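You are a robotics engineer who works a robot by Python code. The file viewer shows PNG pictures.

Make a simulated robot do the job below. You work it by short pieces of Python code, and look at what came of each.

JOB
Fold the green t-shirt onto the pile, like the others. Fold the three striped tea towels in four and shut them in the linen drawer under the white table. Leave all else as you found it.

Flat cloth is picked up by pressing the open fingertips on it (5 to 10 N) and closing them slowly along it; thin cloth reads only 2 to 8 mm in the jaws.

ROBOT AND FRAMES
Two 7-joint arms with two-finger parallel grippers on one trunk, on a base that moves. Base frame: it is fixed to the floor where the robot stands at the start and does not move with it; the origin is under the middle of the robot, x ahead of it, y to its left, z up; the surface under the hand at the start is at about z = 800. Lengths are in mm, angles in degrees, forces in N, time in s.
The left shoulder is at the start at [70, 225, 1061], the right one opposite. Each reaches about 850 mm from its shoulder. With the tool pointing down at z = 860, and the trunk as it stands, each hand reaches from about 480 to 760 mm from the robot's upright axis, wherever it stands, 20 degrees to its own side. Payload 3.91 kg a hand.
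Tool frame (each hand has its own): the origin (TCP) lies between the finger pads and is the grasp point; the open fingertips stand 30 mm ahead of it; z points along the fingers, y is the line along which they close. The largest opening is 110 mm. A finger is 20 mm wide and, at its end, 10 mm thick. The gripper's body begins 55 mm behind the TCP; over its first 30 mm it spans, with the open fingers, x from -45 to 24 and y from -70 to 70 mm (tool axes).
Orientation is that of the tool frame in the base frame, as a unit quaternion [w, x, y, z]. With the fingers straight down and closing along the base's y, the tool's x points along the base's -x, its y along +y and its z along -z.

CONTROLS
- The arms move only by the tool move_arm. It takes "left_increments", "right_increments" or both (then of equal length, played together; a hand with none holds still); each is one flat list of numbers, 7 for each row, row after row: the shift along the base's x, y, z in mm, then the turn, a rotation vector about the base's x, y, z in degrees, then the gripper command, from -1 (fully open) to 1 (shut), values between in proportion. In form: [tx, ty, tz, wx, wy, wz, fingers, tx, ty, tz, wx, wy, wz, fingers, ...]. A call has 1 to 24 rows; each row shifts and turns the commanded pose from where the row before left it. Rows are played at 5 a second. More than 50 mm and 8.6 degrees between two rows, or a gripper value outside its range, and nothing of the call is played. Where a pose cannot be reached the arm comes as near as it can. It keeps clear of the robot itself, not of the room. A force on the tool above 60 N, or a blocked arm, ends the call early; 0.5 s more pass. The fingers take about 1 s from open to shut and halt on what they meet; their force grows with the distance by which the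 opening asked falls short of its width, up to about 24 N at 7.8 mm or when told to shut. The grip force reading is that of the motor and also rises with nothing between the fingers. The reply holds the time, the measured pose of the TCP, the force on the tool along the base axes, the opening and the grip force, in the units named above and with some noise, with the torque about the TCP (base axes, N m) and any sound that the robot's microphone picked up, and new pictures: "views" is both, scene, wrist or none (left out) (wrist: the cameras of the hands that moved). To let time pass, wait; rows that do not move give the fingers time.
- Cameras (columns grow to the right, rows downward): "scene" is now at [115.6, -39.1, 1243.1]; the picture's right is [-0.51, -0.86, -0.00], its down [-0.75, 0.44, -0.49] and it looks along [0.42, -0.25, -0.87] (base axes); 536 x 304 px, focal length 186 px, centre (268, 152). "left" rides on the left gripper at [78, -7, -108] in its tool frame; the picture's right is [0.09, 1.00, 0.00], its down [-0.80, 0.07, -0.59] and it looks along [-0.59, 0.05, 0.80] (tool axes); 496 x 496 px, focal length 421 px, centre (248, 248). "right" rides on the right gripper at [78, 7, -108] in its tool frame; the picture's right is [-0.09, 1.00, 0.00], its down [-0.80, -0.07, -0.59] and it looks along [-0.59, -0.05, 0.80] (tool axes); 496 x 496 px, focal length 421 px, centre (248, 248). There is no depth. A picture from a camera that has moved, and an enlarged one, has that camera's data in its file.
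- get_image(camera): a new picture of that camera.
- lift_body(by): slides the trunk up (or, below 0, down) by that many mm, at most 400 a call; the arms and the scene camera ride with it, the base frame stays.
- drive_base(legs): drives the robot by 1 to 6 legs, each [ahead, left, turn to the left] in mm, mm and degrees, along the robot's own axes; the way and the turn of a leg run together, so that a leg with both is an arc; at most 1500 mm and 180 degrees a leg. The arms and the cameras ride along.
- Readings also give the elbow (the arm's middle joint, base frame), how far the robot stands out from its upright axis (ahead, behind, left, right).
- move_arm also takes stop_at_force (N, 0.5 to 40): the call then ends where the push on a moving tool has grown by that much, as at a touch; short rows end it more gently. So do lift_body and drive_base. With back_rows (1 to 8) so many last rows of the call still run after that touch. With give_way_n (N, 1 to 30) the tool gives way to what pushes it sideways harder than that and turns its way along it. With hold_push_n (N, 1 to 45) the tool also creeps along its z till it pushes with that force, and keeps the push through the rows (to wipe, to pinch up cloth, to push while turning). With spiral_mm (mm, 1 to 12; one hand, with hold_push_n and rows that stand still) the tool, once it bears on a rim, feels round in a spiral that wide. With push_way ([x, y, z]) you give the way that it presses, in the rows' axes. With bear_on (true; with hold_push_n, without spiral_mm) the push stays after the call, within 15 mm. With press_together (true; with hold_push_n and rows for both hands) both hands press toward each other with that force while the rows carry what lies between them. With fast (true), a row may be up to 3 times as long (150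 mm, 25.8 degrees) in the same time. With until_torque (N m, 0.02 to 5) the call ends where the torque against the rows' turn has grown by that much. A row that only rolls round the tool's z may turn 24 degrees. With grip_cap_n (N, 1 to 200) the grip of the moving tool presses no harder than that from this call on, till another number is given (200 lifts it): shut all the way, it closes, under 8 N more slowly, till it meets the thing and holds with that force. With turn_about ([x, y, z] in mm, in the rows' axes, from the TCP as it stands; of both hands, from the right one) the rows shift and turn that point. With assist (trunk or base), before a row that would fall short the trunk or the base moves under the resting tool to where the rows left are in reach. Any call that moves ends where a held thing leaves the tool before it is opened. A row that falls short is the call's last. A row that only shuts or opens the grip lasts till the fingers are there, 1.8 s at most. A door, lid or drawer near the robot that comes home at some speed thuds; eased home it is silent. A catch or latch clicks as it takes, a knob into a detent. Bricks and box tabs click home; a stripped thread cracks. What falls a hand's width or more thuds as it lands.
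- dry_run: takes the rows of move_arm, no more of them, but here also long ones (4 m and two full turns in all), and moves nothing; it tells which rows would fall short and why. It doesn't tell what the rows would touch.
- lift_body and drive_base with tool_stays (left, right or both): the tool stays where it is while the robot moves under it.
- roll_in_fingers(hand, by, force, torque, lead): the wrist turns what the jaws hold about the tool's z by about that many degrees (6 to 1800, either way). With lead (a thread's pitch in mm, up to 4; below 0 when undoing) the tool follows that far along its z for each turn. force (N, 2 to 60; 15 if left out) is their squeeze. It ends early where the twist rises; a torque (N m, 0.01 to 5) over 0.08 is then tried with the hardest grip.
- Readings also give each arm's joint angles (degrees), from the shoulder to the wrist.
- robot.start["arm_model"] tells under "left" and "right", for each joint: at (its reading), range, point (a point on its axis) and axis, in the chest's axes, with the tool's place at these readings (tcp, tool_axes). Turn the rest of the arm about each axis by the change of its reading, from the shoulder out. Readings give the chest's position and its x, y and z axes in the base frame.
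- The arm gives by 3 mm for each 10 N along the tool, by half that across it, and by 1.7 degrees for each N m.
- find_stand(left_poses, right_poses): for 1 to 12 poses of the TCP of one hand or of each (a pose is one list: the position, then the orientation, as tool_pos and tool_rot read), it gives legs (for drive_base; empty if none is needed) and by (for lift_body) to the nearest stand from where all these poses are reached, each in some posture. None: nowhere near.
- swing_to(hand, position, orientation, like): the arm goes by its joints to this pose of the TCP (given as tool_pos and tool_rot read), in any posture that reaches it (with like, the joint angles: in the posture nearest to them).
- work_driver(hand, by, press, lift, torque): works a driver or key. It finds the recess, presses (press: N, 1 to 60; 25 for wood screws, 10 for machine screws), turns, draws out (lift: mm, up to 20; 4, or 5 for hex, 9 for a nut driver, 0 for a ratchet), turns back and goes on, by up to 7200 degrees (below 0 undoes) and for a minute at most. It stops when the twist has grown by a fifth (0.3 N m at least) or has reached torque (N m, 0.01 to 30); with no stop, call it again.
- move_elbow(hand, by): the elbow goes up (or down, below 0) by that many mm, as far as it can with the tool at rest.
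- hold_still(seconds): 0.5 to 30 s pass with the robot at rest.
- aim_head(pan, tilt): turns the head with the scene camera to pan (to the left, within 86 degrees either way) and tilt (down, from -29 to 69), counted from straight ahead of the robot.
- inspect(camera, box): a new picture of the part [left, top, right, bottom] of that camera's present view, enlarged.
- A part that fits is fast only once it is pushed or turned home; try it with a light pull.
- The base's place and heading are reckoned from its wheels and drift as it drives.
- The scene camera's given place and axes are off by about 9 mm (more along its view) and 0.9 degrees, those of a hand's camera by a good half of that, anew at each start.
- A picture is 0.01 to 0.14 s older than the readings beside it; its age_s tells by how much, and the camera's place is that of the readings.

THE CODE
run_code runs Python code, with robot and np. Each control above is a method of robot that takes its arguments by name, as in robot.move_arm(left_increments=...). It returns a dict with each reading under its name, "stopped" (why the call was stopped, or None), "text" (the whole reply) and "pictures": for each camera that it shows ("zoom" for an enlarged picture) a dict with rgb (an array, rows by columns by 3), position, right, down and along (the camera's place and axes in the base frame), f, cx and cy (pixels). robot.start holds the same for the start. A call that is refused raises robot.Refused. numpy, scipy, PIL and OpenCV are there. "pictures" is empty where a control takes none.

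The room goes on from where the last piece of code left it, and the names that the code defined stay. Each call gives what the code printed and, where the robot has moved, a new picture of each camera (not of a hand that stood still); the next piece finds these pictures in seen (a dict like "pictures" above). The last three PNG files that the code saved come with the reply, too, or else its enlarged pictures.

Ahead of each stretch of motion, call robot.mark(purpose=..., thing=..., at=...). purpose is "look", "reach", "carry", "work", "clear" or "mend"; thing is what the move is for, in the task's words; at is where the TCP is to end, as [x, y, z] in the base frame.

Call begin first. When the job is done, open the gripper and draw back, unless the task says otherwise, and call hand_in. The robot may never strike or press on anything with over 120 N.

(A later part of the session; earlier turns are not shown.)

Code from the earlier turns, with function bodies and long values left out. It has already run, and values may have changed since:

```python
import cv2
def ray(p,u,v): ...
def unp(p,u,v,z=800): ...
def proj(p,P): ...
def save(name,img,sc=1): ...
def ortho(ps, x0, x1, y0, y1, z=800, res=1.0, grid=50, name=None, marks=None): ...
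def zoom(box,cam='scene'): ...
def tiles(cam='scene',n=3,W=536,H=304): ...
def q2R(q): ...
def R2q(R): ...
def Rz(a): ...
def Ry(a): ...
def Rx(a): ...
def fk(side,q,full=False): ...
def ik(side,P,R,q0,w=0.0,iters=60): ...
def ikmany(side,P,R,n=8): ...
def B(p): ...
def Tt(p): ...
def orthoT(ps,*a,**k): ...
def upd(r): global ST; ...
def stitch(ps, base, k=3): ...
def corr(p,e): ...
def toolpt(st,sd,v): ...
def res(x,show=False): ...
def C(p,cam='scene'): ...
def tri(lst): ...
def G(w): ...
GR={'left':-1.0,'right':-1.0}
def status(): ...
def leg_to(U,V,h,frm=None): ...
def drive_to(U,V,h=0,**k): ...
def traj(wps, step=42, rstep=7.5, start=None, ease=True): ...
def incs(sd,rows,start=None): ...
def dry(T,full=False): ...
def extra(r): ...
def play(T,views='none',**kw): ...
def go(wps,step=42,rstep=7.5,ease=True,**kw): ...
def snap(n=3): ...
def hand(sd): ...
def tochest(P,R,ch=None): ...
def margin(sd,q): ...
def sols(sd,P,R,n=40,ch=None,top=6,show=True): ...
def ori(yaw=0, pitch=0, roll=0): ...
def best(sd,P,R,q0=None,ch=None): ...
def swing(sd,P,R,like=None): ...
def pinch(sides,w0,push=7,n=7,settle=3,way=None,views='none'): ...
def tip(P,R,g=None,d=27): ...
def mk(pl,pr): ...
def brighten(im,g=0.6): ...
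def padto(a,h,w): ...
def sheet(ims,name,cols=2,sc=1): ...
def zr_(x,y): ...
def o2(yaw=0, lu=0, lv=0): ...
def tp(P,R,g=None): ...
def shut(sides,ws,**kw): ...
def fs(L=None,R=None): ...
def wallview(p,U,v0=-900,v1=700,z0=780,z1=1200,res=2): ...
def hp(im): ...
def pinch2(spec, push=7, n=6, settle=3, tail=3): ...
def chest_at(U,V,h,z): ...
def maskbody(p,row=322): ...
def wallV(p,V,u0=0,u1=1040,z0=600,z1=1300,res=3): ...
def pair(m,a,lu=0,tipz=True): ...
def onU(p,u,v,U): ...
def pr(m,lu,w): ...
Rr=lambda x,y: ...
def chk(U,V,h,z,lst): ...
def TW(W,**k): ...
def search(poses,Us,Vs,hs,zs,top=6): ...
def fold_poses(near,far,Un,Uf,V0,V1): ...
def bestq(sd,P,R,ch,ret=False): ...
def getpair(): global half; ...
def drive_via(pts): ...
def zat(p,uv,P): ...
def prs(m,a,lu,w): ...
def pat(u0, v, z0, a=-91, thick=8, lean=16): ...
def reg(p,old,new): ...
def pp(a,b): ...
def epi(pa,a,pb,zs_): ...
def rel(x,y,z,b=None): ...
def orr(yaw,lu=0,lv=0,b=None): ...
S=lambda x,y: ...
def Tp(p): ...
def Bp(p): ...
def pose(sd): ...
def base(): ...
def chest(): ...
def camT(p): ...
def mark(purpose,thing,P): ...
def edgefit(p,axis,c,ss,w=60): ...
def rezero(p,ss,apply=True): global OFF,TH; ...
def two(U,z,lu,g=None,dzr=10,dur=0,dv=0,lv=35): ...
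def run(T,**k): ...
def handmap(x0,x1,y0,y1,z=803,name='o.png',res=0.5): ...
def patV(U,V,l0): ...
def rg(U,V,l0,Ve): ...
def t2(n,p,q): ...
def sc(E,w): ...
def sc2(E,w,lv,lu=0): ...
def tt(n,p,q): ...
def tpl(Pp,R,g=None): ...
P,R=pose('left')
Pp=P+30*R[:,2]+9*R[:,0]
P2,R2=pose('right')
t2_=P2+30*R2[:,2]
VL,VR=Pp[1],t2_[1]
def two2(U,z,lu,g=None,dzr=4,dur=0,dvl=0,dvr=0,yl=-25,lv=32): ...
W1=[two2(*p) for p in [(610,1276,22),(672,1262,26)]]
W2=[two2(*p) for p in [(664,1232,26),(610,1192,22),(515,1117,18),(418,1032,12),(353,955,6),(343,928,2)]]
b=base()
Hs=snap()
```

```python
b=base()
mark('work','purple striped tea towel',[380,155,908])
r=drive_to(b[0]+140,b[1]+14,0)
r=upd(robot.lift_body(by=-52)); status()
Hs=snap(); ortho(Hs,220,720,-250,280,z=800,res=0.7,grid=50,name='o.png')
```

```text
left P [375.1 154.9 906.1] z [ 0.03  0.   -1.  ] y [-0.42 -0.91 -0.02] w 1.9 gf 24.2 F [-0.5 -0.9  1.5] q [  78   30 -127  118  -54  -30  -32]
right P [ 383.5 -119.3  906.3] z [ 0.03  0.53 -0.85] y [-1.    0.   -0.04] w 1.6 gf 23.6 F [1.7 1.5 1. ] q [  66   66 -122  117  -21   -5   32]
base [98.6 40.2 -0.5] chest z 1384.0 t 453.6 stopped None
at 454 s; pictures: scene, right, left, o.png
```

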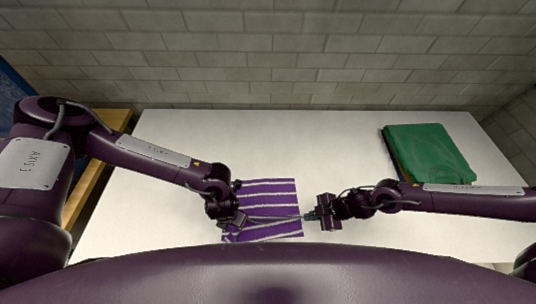

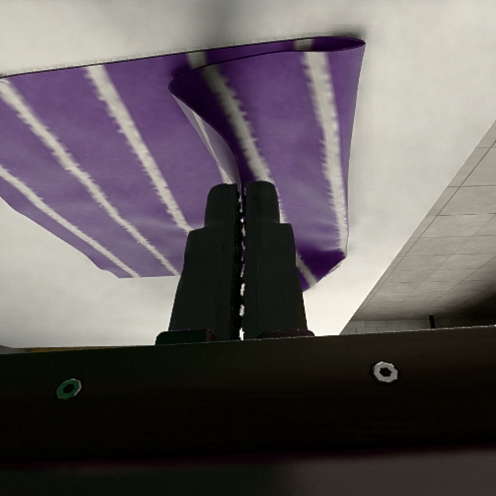

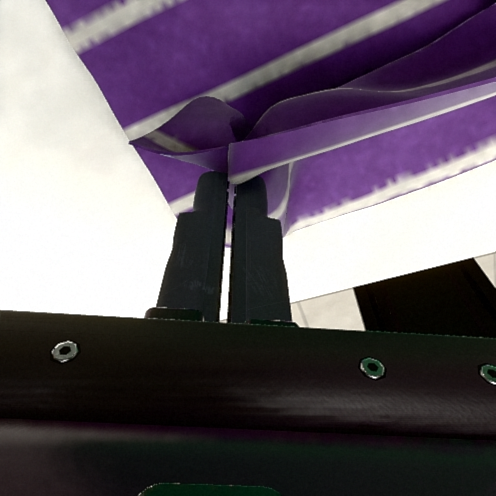

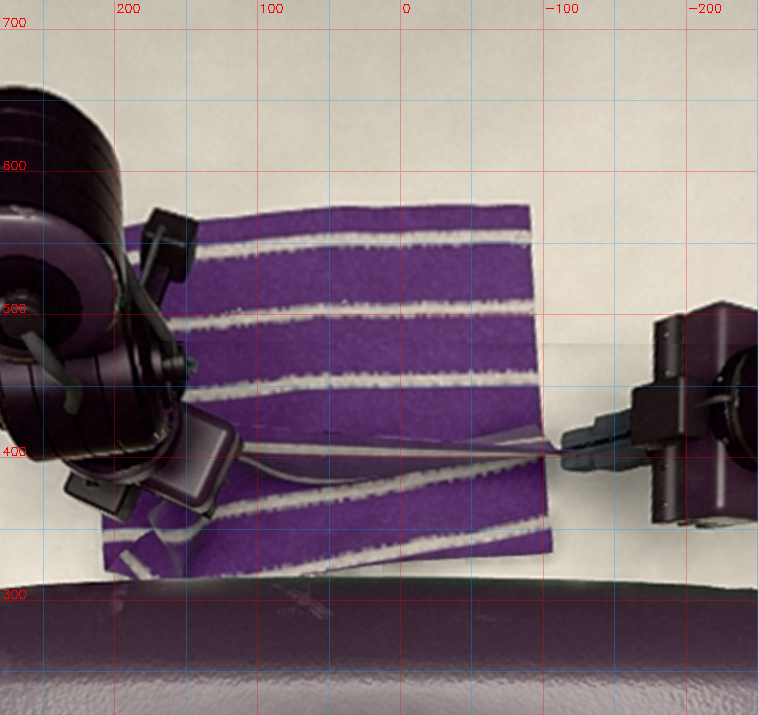

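```python
c4=zoom([208,200,268,248],'scene'); b4=zoom([250,170,380,310],'right'); a4=zoom([100,60,330,290],'left')
save('zb.png',cv2.resize(brighten(c4['rgb'],0.6),None,fx=2.2,fy=2.2))
sheet([brighten(a4['rgb'],0.65),brighten(b4['rgb'],0.55)],'za.png',2,1.6)
```

```text
tile 496 496
at 454 s; pictures: zb.png, za.png
```

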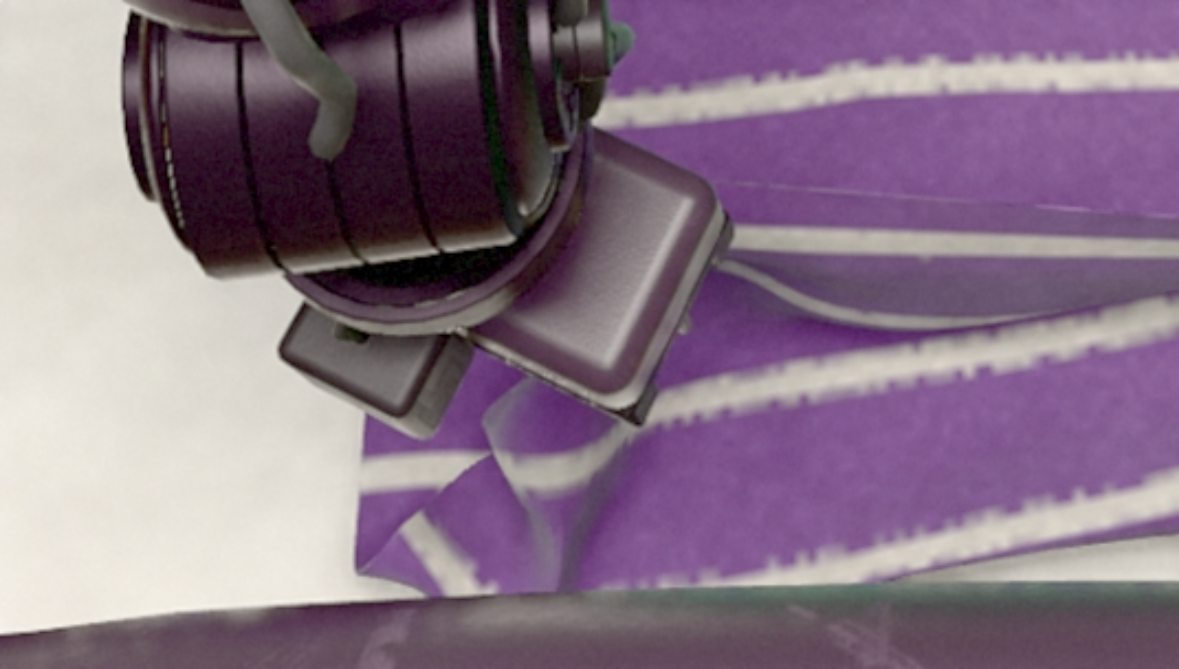

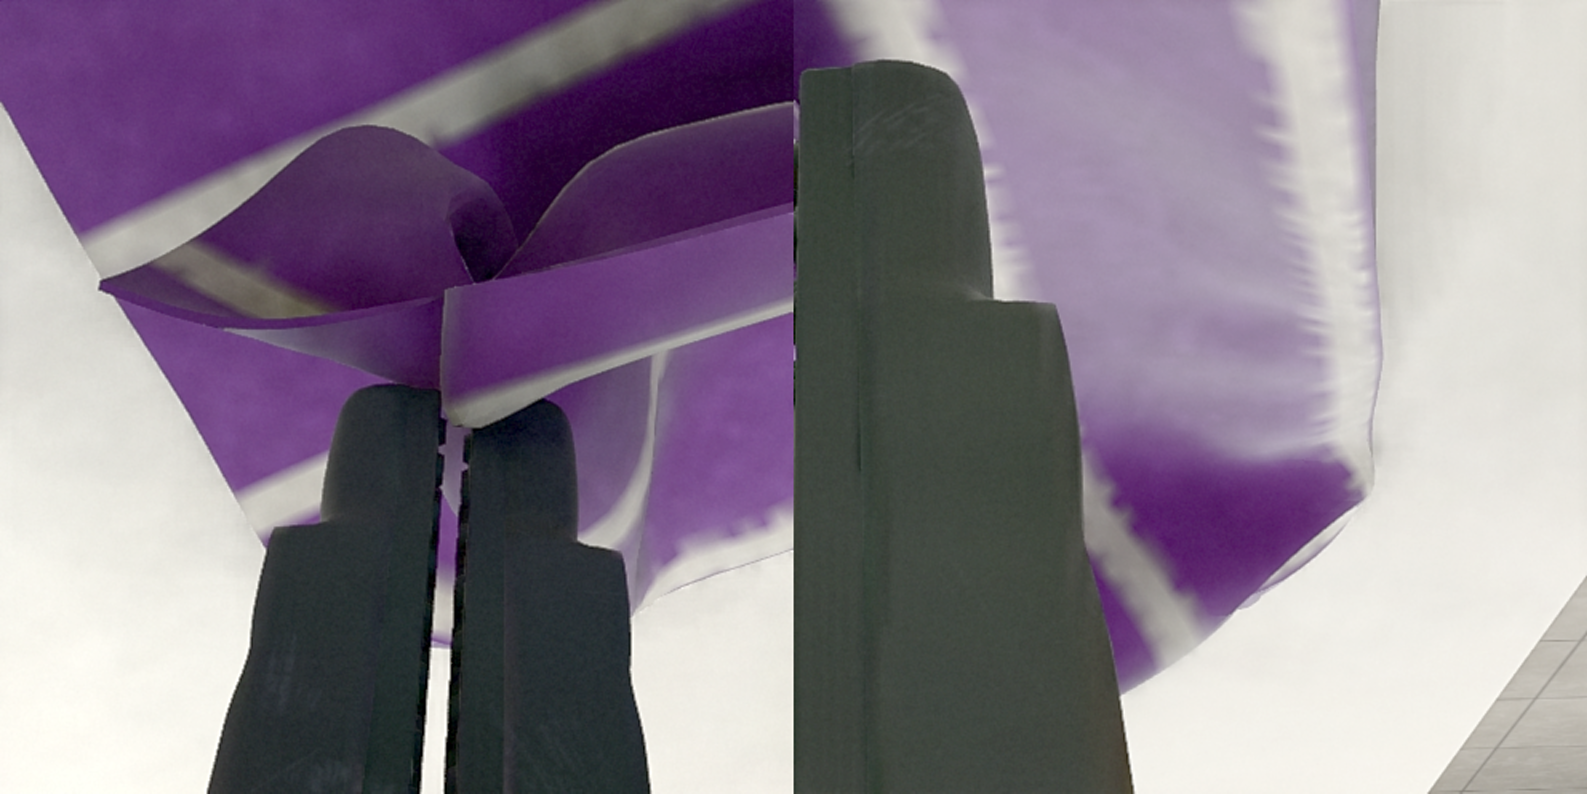

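```python
def lr(ul,vl,zl,ur,vr,zr,lu,yl=-20,lv=32,g=None):
    return tpl([ul,vl,zl],o2(yl,lu),g),tp([ur,vr,zr],o2(-87,lu,lv),g)
W=[lr(420,159,892,430,-96,895,-5),lr(470,167,892,483,-89,894,-13),lr(513,174,864,529,-84,866,-22),lr(540,177,830,557,-81.5,833,-28,-15)]
mark('work','purple striped tea towel',W[-1][0][0])
run(TW(W,step=24)); status()
Hs=snap(); ortho(Hs,280,680,-200,300,z=802,res=0.6,grid=50,name='o.png')
```

```text
dry 10 rows: every row is in reach
>> left joints allow a turn about the tool's z of: [120.0, -250.0] | right joints allow a turn about the tool's z of: [150.0, -240.0]
left P [547.8 178.3 859.5] z [-0.47 -0.01 -0.88] y [-0.23 -0.96  0.13] w 1.9 gf 23.8 F [-0.9 -1.3 -0.2] q [  72    4 -129   43  -68   35  -63]
right P [569.6 -96.2 854.7] z [-0.4   0.53 -0.75] y [-0.89 -0.05  0.44] w 1.6 gf 24.2 F [-0.1  3.1  1.5] q [  67   17 -124   42  -47   53   41]
base [98.6 40.2 -0.5] chest z 1385.0 t 456.4 stopped None
at 457 s; pictures: scene, right, left, o.png
```

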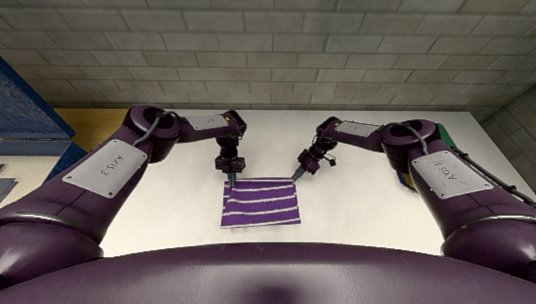

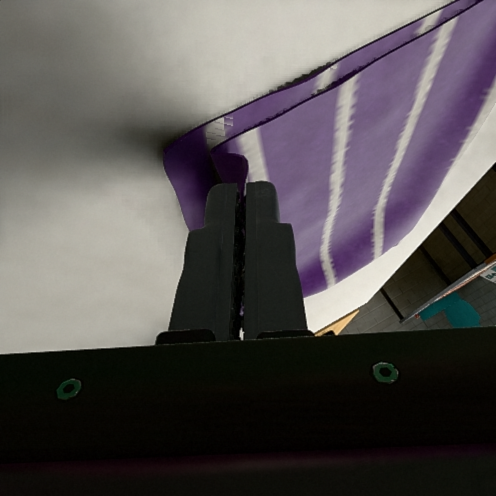

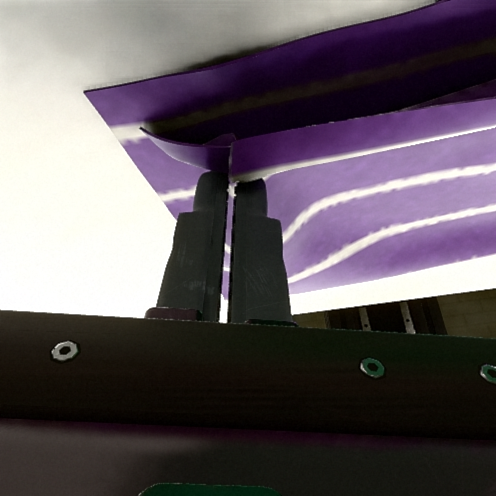

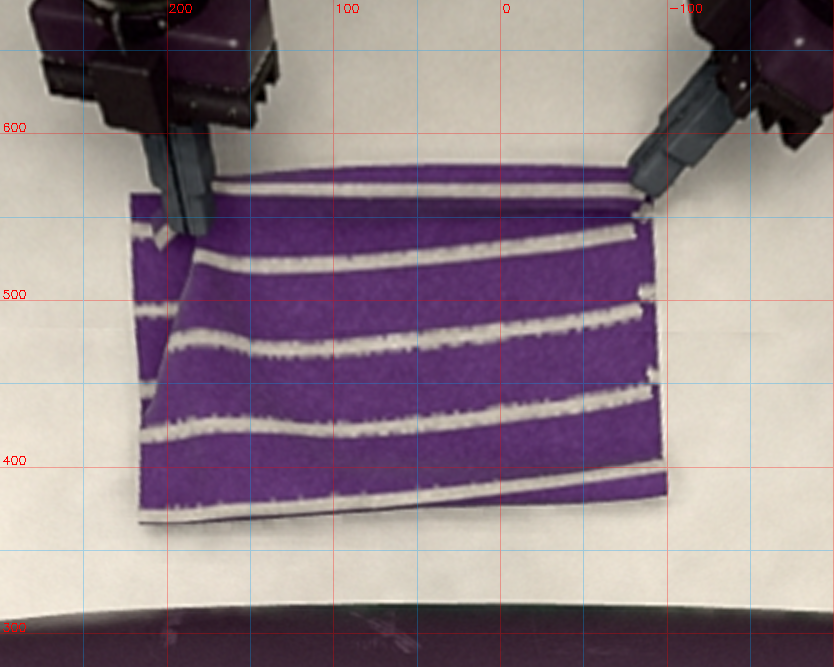

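```python
c4=zoom([212,170,262,215],'scene'); a4=zoom([70,60,300,290],'left'); b4=zoom([130,80,330,280],'right')
save('zb.png',cv2.resize(brighten(c4['rgb'],0.55),None,fx=2.4,fy=2.4))
sheet([brighten(a4['rgb'],0.6),brighten(b4['rgb'],0.55)],'za.png',2,1.6)
```

```text
tile 496 496
at 457 s; pictures: zb.png, za.png
```

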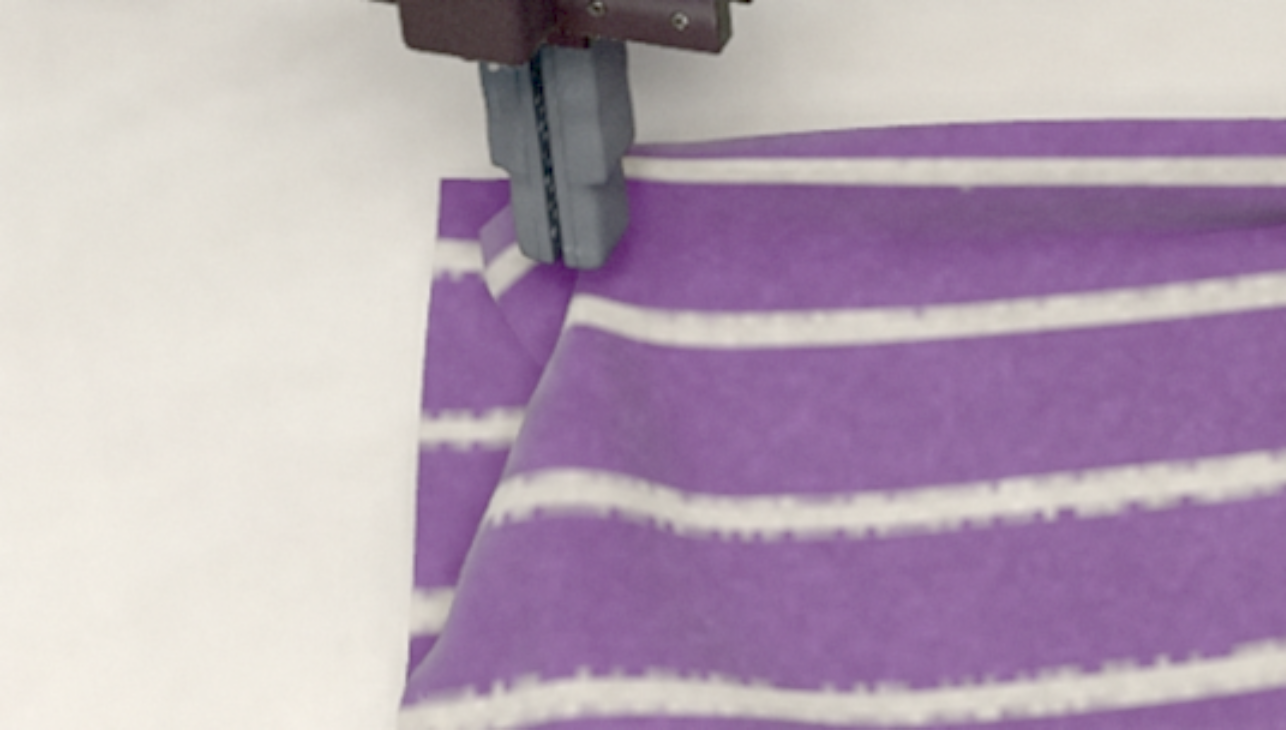

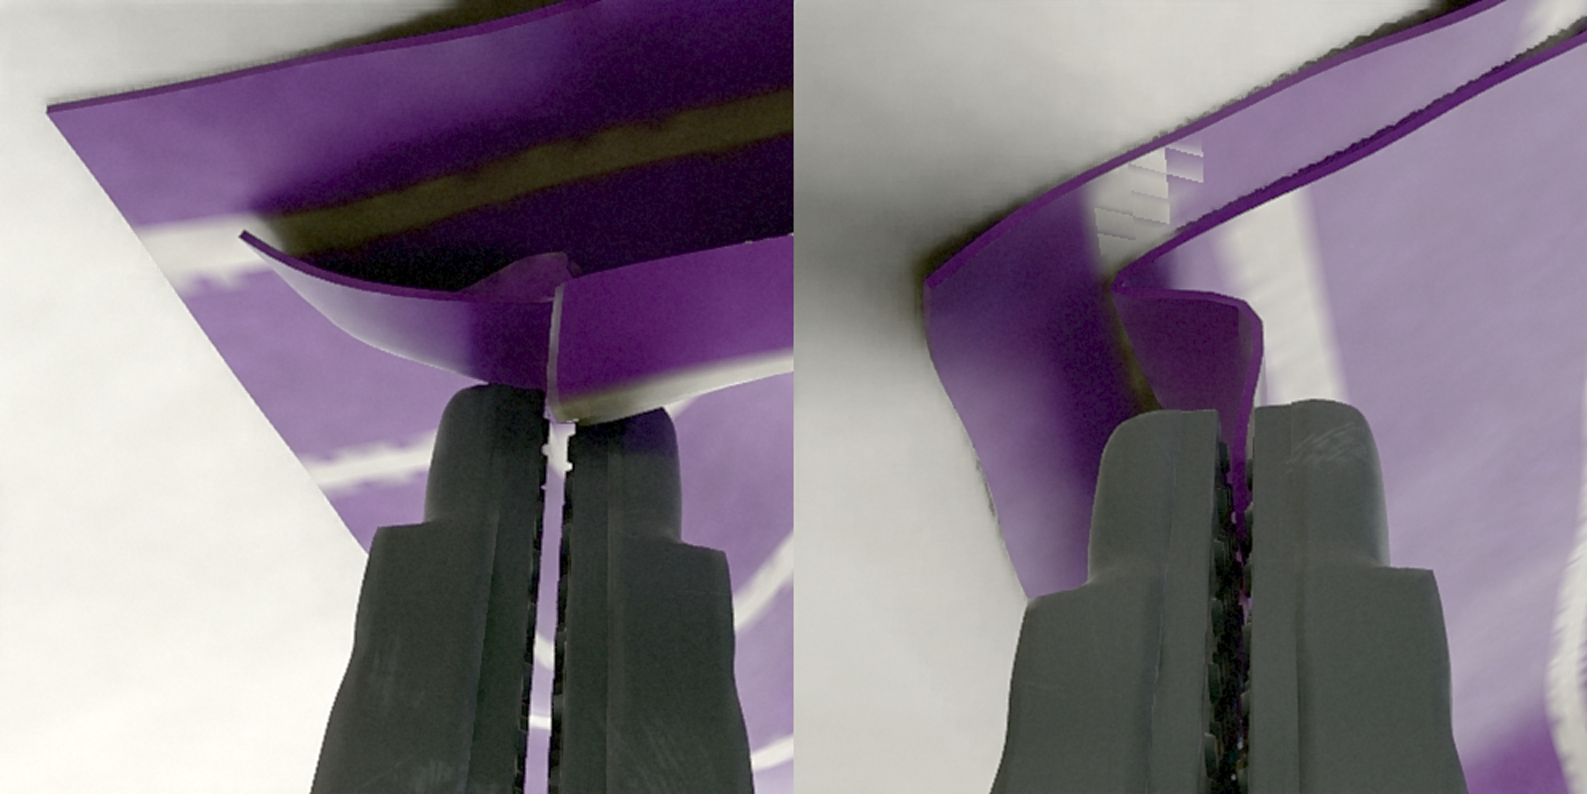

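```python
W=[tpl([556,172,820],o2(-15,-24)),tpl([574,170,808],o2(-12,-15)),tpl([575,170,806],o2(-12,-12),G(2)),tpl([575,172,807],o2(-12,-10),G(14)),tpl([575,173,811],o2(-12,-8),G(24)),tp([580,190,850],o2(-45,-3),G(28)),tp([585,200,856],o2(-86,0),G(28))]
W[0]=(W[0][0],W[0][1],1.0); W[1]=(W[1][0],W[1][1],1.0)
mark('mend','purple striped tea towel',W[-1][0])
T=traj({'left':W[:3]},step=12,rstep=6); run(T)
shut(['left'],[10,20,24])
run(traj({'left':W[4:]},step=25,rstep=8.2)); status()
Hs=snap(); ortho(Hs,300,680,-130,300,z=802,res=0.6,grid=50,name='o.png')
```

```text
dry 5 rows: every row is in reach
>> left joints allow a turn about the tool's z of: [130.0, -360.0]
>> left joints allow a turn about the tool's z of: [130.0, -360.0]
dry 11 rows: every row is in reach
>> left joints allow a turn about the tool's z of: [60.0, -330.0]
left P [584.2 200.  886.2] z [-0.   -0.01 -1.  ] y [-1.   -0.07  0.  ] w 26.6 gf 0.1 F [ 1.5  1.5 -1.1] q [  83   25 -128   80  -49    0 -118]
right P [570.2 -96.3 854.6] z [-0.4   0.52 -0.75] y [-0.89 -0.05  0.44] w 1.6 gf 24.0 F [0.5 0.4 1.7] q [  68   17 -124   42  -47   53   41]
base [98.6 40.2 -0.5] chest z 1384.7 t 462.3 stopped None
at 462 s; pictures: scene, left, o.png
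```

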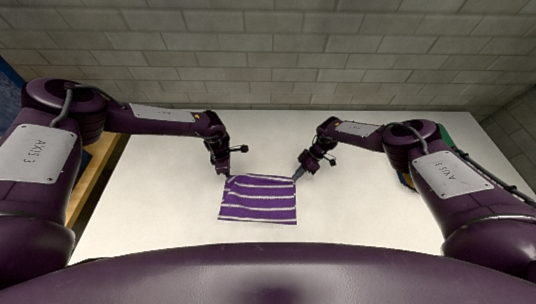

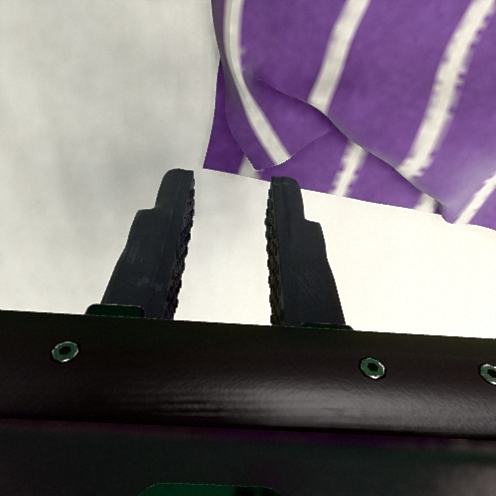

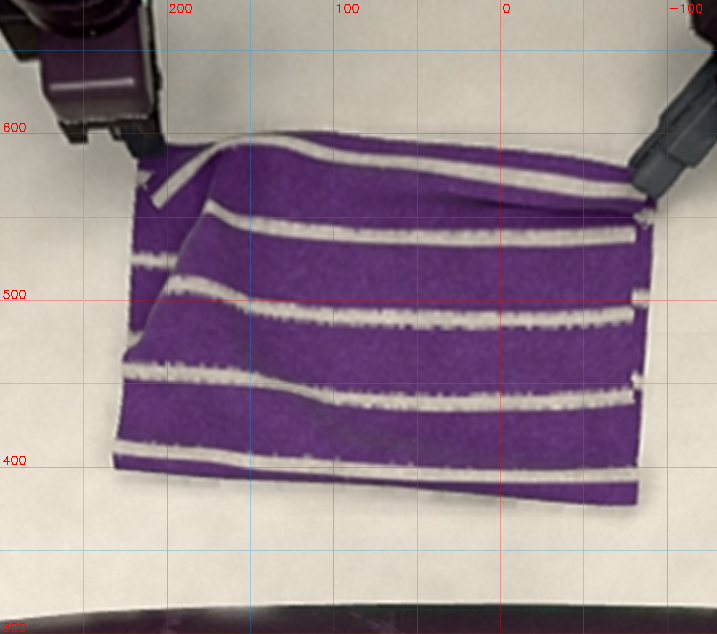

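```python
c4=zoom([212,166,252,200],'scene'); a4=zoom([190,20,400,230],'left')
save('zb.png',cv2.resize(brighten(c4['rgb'],0.55),None,fx=2.4,fy=2.4))
save('za.png',cv2.resize(brighten(a4['rgb'],0.6),None,fx=2,fy=2))
```

```text
at 462 s; pictures: zb.png, za.png
```

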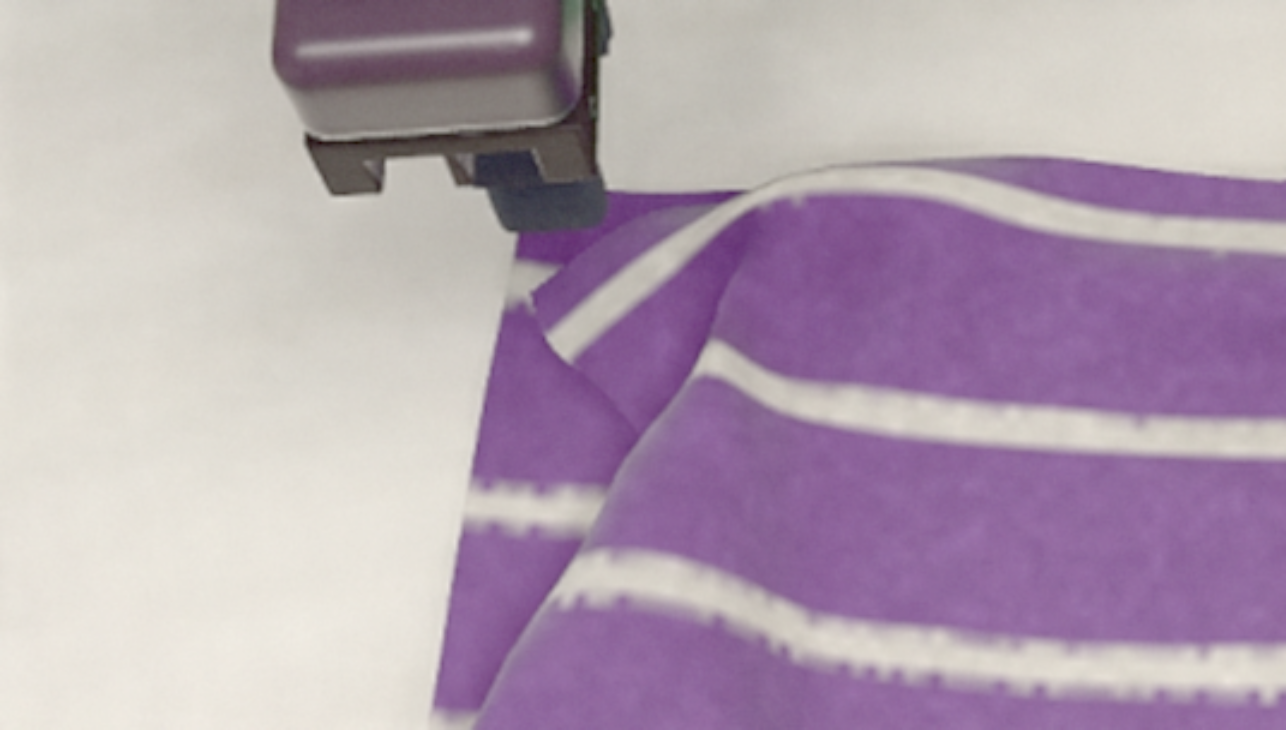

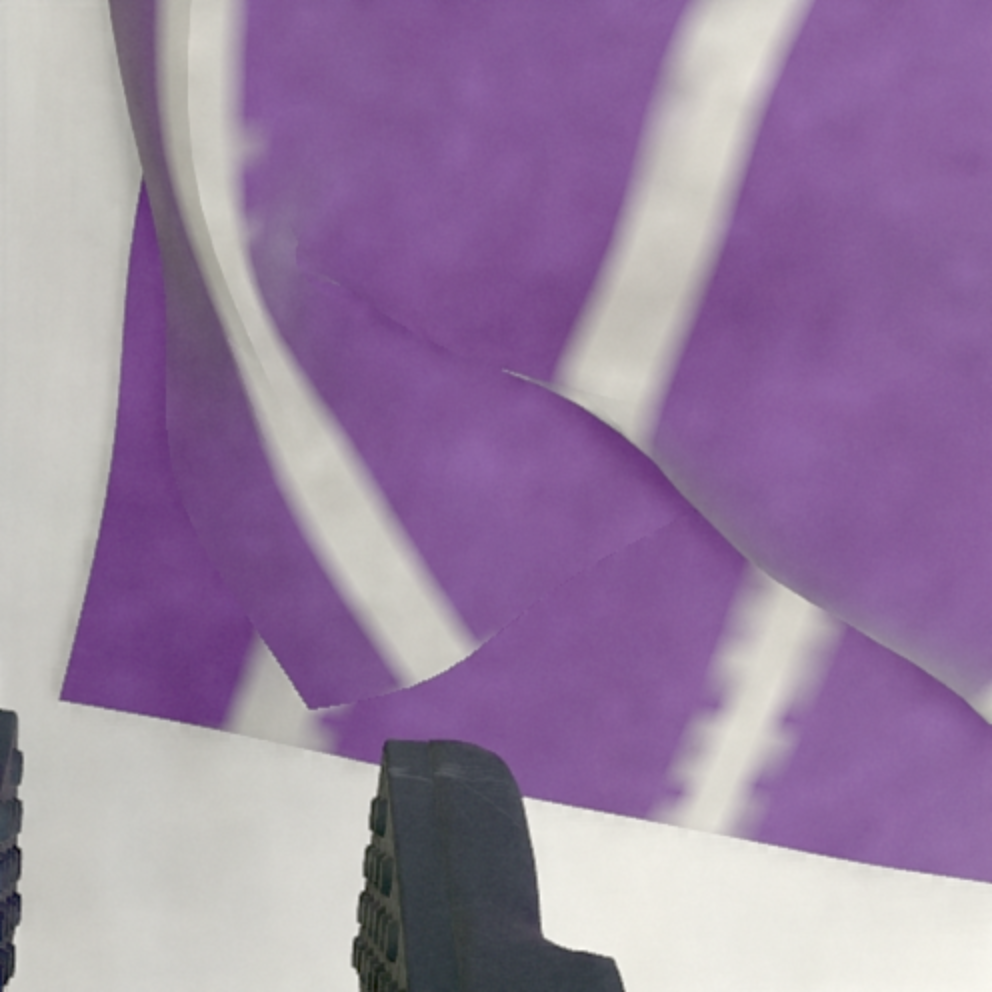

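```python
cl=C(a4,'left'); cs=C(c4,'scene')
def tq(n,p,q):
    P,e=tri([(cl,(p[0]/2,p[1]/2)),(cs,(q[0]/2.4,q[1]/2.4))]); print(n,P,e); return P
PA=tq('A',(311,709),(531,296)); PS=tq('stripe end',(445,668),(558,348)); tq('long edge goes under',(690,515),(637,433)); tq('ridge s2',(600,405),(705,357)); tq('nick',(255,145),(797,203))
tq('short edge bend',(185,505),(645,215))
print('D',unp(cl,61/2,699/2,801))
```

```text
A [572.  214.4 798.6] [0.1, 0.0]
stripe end [559.2 206.8 800.8] [1.3, 0.5]
long edge goes under [539.1 187.2 803.3] [7.5, 2.9]
ridge s2 [552.4 174.5 811.8] [1.6, 0.6]
nick [586.8 158.  811.5] [3.5, 1.1]
short edge bend [588.2 191.9 803.7] [2.5, 0.9]
D [598.5 216.3 801. ]
at 462 s; pictures: none, as the robot has not moved
```

```python
PA=np.array([571.5,213.8,0]); yaw=-53; e=np.array([np.cos(np.radians(yaw)),np.sin(np.radians(yaw)),0]); n=np.array([e[1],-e[0],0]); print(n)
cen=PA+14*e+7*n; cen[2]=803.5
Ra=o2(yaw,0,0)
mark('mend','purple striped tea towel',tp(cen,Ra)[0])
run(traj({'left':[tp(cen+[0,0,18],Ra,G(26)),tp(cen,Ra,G(26))]},step=14,rstep=7.5)); status()
a4=zoom([150,70,350,270],'left'); save('za.png',cv2.resize(brighten(a4['rgb'],0.6),None,fx=1.6,fy=1.6))
```

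```text
[-0.8 -0.6  0. ]
dry 7 rows: every row is in reach
>> left joints allow a turn about the tool's z of: [90.0, -360.0]
left P [574.6 198.3 833.6] z [-0.  0. -1.] y [-0.8 -0.6  0. ] w 26.6 gf 0.1 F [-0.2  1.8  0.7] q [  70   24 -118   71  -51   -6  -94]
right P [570.2 -96.3 854.5] z [-0.4   0.52 -0.75] y [-0.89 -0.05  0.44] w 1.6 gf 24.2 F [-0.1  1.3  2. ] q [  67   16 -124   42  -47   53   41]
base [98.6 40.2 -0.5] chest z 1385.6 t 464.1 stopped None
at 464 s; pictures: scene, left, za.png
```

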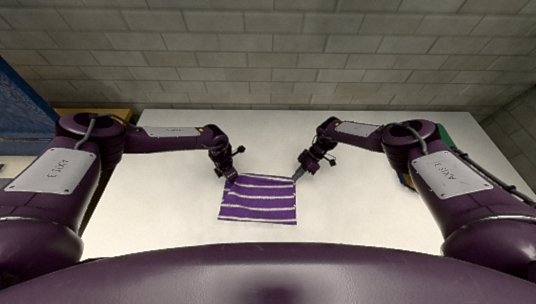

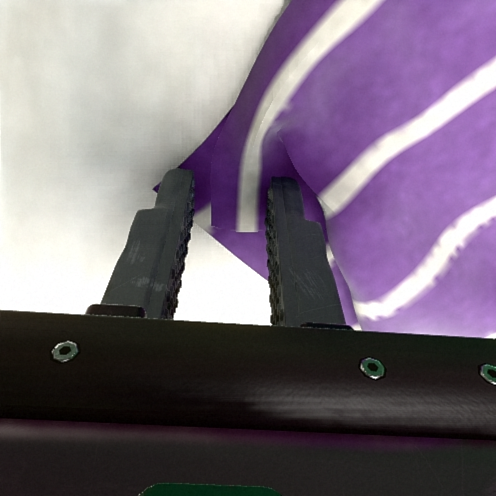

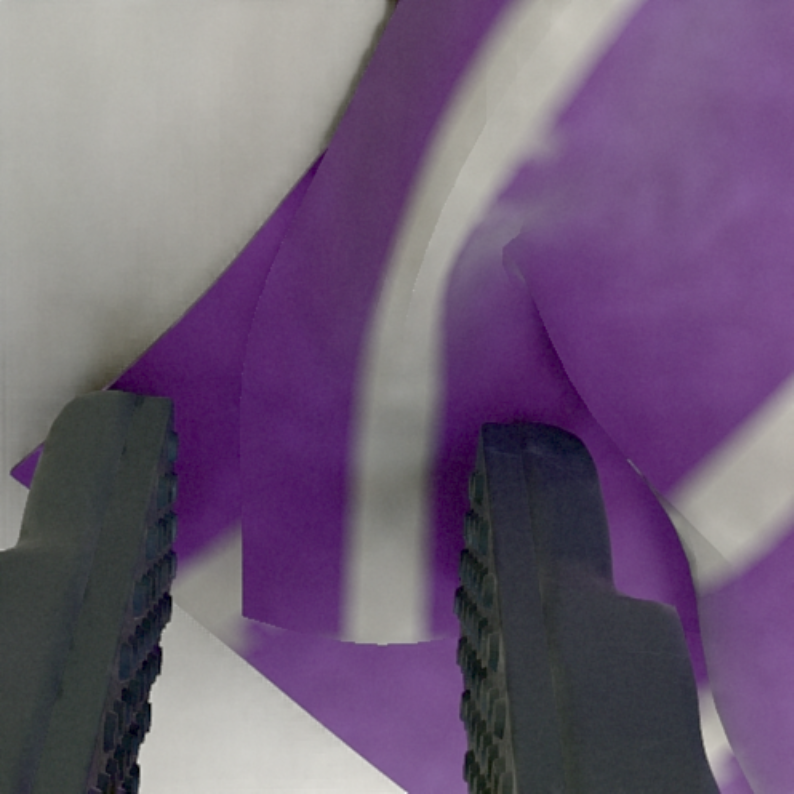

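```python
rows=[[0,0,-1.0,0,0,0,G(26)]]+[list(B(n*11/5))+[0,0,0,G(w)] for w in (21,15.5,10,5,0)]+[[0,0,0,0,0,0,1]]*3
r=upd(robot.move_arm(left_increments=[float(a) for q in rows for a in q],views='none')); GR['left']=1.0; status()
a4=zoom([150,70,350,270],'left'); save('za.png',cv2.resize(brighten(a4['rgb'],0.6),None,fx=1.6,fy=1.6))
```

```text
left P [565.8 192.  832.9] z [ 0.  0. -1.] y [-0.8 -0.6 -0. ] w 1.3 gf 24.3 F [1.7 0.8 2.6] q [  70   24 -118   73  -51   -8  -92]
right P [570.1 -96.3 854.5] z [-0.4   0.52 -0.75] y [-0.89 -0.05  0.44] w 1.6 gf 24.3 F [-0.1  1.2  2. ] q [  67   16 -124   42  -47   53   41]
base [98.6 40.2 -0.5] chest z 1385.6 t 465.9 stopped None
at 466 s; pictures: scene, left, za.png
```

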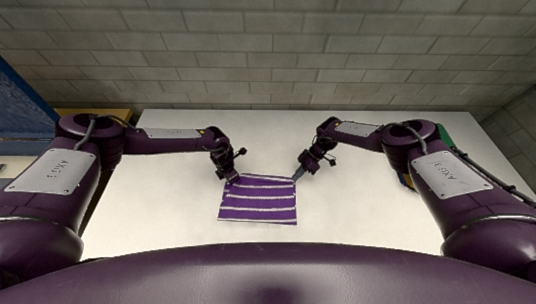

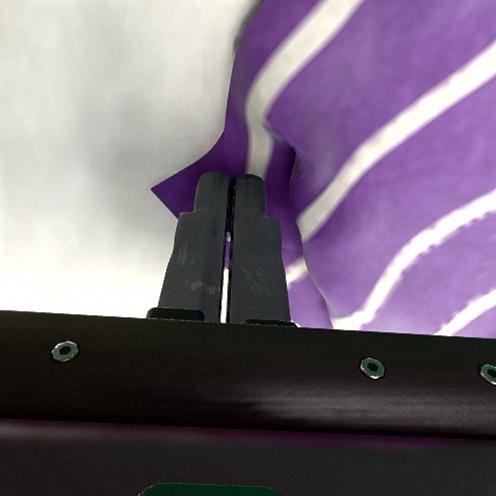

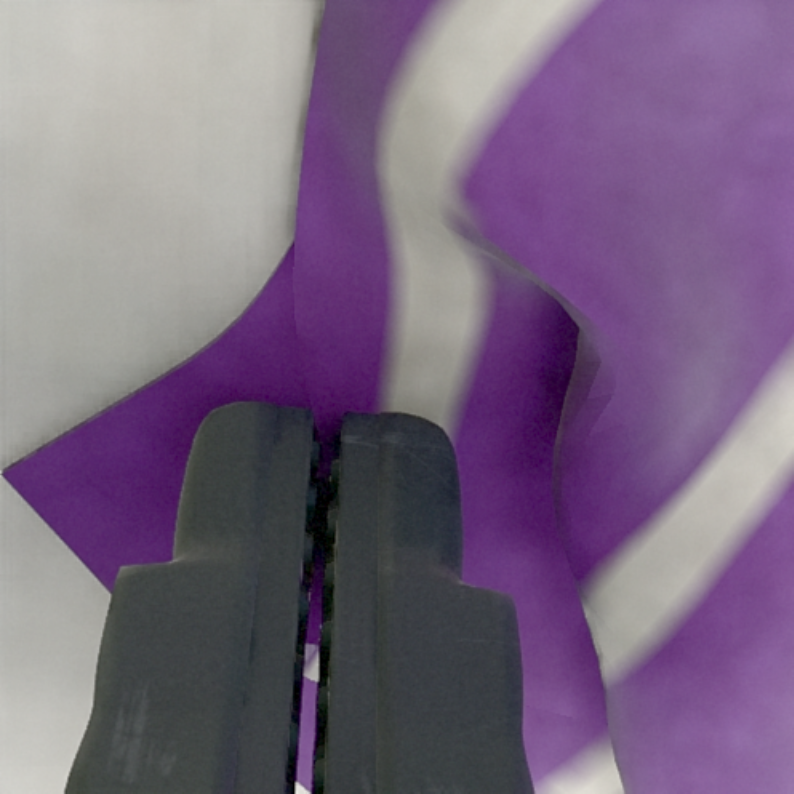

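```python
W=[tp([567,194,815],o2(-58,-2)),tp([570,199,835],o2(-75,-8))]
mark('mend','purple striped tea towel',W[-1][0])
run(traj({'left':W},step=12,rstep=7)); status()
a4=zoom([130,50,370,290],'left'); c4=zoom([212,162,262,200],'scene')
sheet([brighten(a4['rgb'],0.6),brighten(c4['rgb'],0.55)],'za.png',2,1.6)
```

```text
dry 5 rows: every row is in reach
>> left joints allow a turn about the tool's z of: [70.0, -310.0]
left P [574.2 198.9 864.6] z [-0.14  0.   -0.99] y [-0.96 -0.26  0.13] w 1.0 gf 24.4 F [-0.5  0.4 -0.6] q [  76   21 -122   69  -56    6 -114]
right P [570.2 -96.3 854.5] z [-0.4   0.52 -0.75] y [-0.89 -0.05  0.44] w 1.6 gf 23.8 F [0.1 1.3 1.8] q [  67   16 -124   42  -47   53   41]
base [98.6 40.2 -0.5] chest z 1385.6 t 467.3 stopped None
tile 536 496
at 467 s; pictures: scene, left, za.png
```

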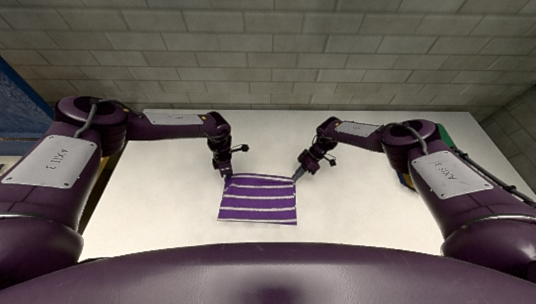

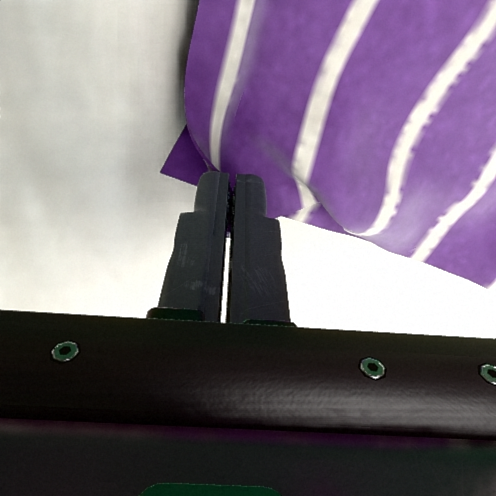

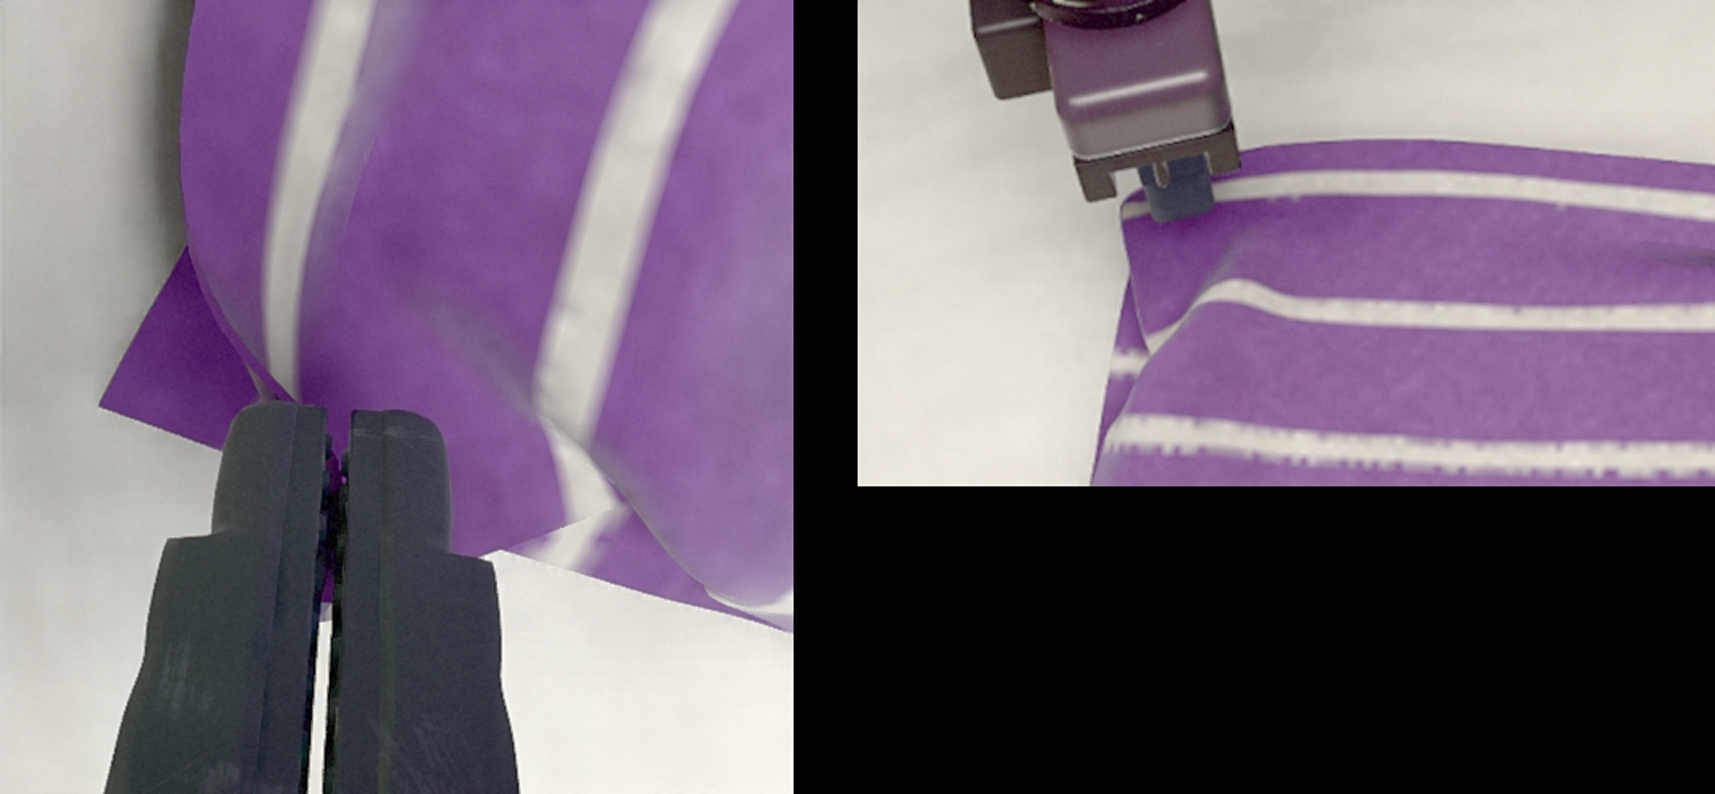

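```python
ex=np.array([np.cos(np.radians(-4.3)),np.sin(np.radians(-4.3)),0]); OL=np.array([598,201,804.]); OR=np.array([576,-83,804.])
def sh(sl,hl_,sr,hr_,lu,g=None,yl=-94):
    return tp(OL-sl*ex+[0,0,hl_],o2(yl,lu*0.8),g),tp(OR-sr*ex+[0,0,hr_],o2(-92,lu,32),g)
W1=[sh(90,110,88,102,-20,yl=-86),sh(160,182,160,173,-14),sh(205,216,205,207,-9),sh(232,196,232,187,-8)]
W2=[sh(225,160,225,152,-10),sh(165,112,168,108,-15),sh(100,72,105,68,-20),sh(45,35,52,33,-25),sh(20,20,27,21,-28)]
T=TW(W1+W2,step=30)
print([round(np.linalg.norm((a[0]+30*a[1][:,2])-(b[0]+30*b[1][:,2]))) for a,b in zip(T['left'],T['right'])])
d=dry(T)
```

```text
[281, 283, 284, 285, 285, 285, 285, 285, 285, 285, 285, 285, 285, 285, 285, 285, 285, 285, 285, 285, 285]
dry 21 rows: every row is in reach
at 467 s; pictures: scene
```

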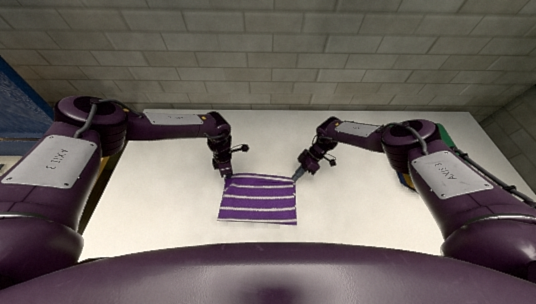

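```python
OL=np.array([598,199,804.]); OR=np.array([576,-82,804.])
W1=[sh(90,110,88,102,-20,yl=-86),sh(160,182,160,173,-14),sh(205,216,205,207,-9),sh(232,196,232,187,-8)]
W2=[sh(225,160,225,152,-10),sh(165,112,168,108,-15),sh(100,72,105,68,-20),sh(45,35,52,33,-25),sh(20,20,27,21,-28)]
mark('mend','purple striped tea towel',W1[-1][0][0])
run(TW(W1,step=26)); status()
Hs=snap(); ortho(Hs,280,680,-160,300,z=802,res=0.6,grid=50,name='o.png')
```

```text
dry 13 rows: every row is in reach
>> left joints allow a turn about the tool's z of: [70.0, -270.0] | right joints allow a turn about the tool's z of: [110.0, -230.0]
left P [ 369.9  216.3 1029.6] z [-0.11 -0.   -0.99] y [-0.99  0.07  0.11] w 1.0 gf 24.0 F [1.8 0.7 0.7] q [  96   50 -120  135  -70   -9 -102]
right P [ 347.3  -81.2 1016.6] z [-0.12  0.53 -0.84] y [-0.99  0.03  0.16] w 1.6 gf 24.1 F [-0.6  0.8  0.8] q [  73   72 -110  135  -44   -3   56]
base [98.6 40.2 -0.5] chest z 1385.0 t 470.4 stopped None
at 472 s; pictures: scene, right, left, o.png
```

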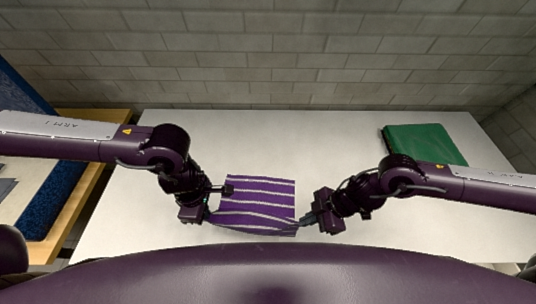

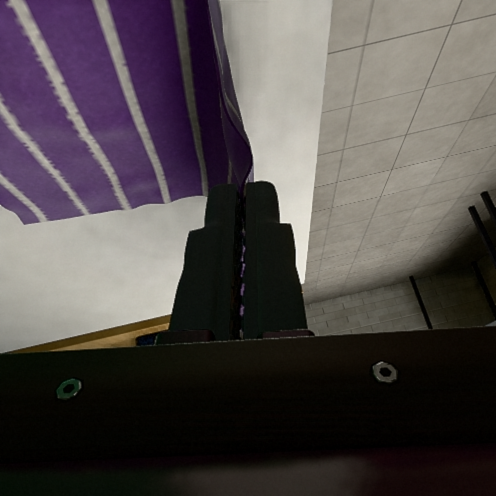

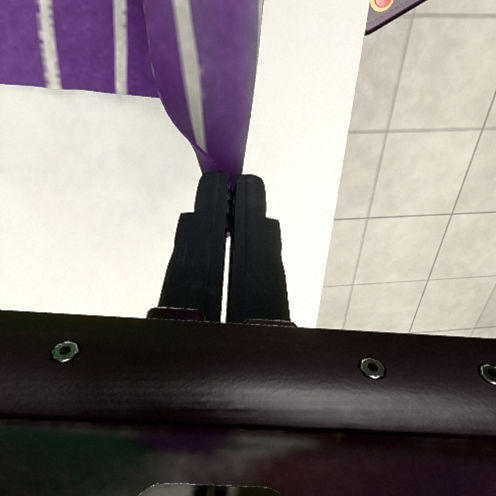

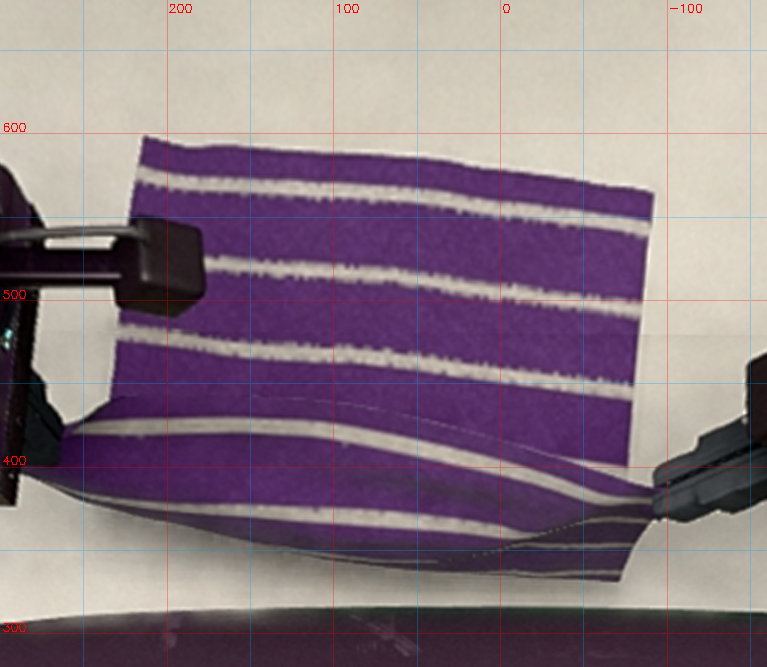

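```python
ex=np.array([np.cos(np.radians(-6.3)),np.sin(np.radians(-6.3)),0]); OL=np.array([596,198,804.]); OR=np.array([565,-82.5,804.])
W2=[sh(222,158,222,150,-10,yl=-96),sh(165,110,168,106,-15,yl=-96),sh(100,70,105,66,-20,yl=-96),sh(48,36,54,33,-25,yl=-96),sh(22,19,28,19,-28,yl=-96)]
mark('work','purple striped tea towel',W2[-1][0][0])
run(TW(W2,step=26)); status()
Hs=snap(); ortho(Hs,300,680,-160,300,z=803,res=0.6,grid=50,name='o.png')
```

```text
dry 13 rows: every row is in reach
>> left joints allow a turn about the tool's z of: [40.0, -330.0] | right joints allow a turn about the tool's z of: [160.0, -250.0]
left P [587.3 199.4 850.7] z [-0.38 -0.   -0.93] y [-0.92  0.1   0.37] w 1.0 gf 23.9 F [-0.5  2.3  0.3] q [  71    3 -133   36  -64   36 -145]
right P [549.5 -95.6 845.4] z [-0.39  0.53 -0.75] y [-0.88  0.04  0.48] w 1.6 gf 24.1 F [0.3 1.6 0.5] q [  66   20 -119   47  -48   47   45]
base [98.6 40.2 -0.5] chest z 1385.2 t 475.0 stopped None
at 475 s; pictures: scene, right, left, o.png
```

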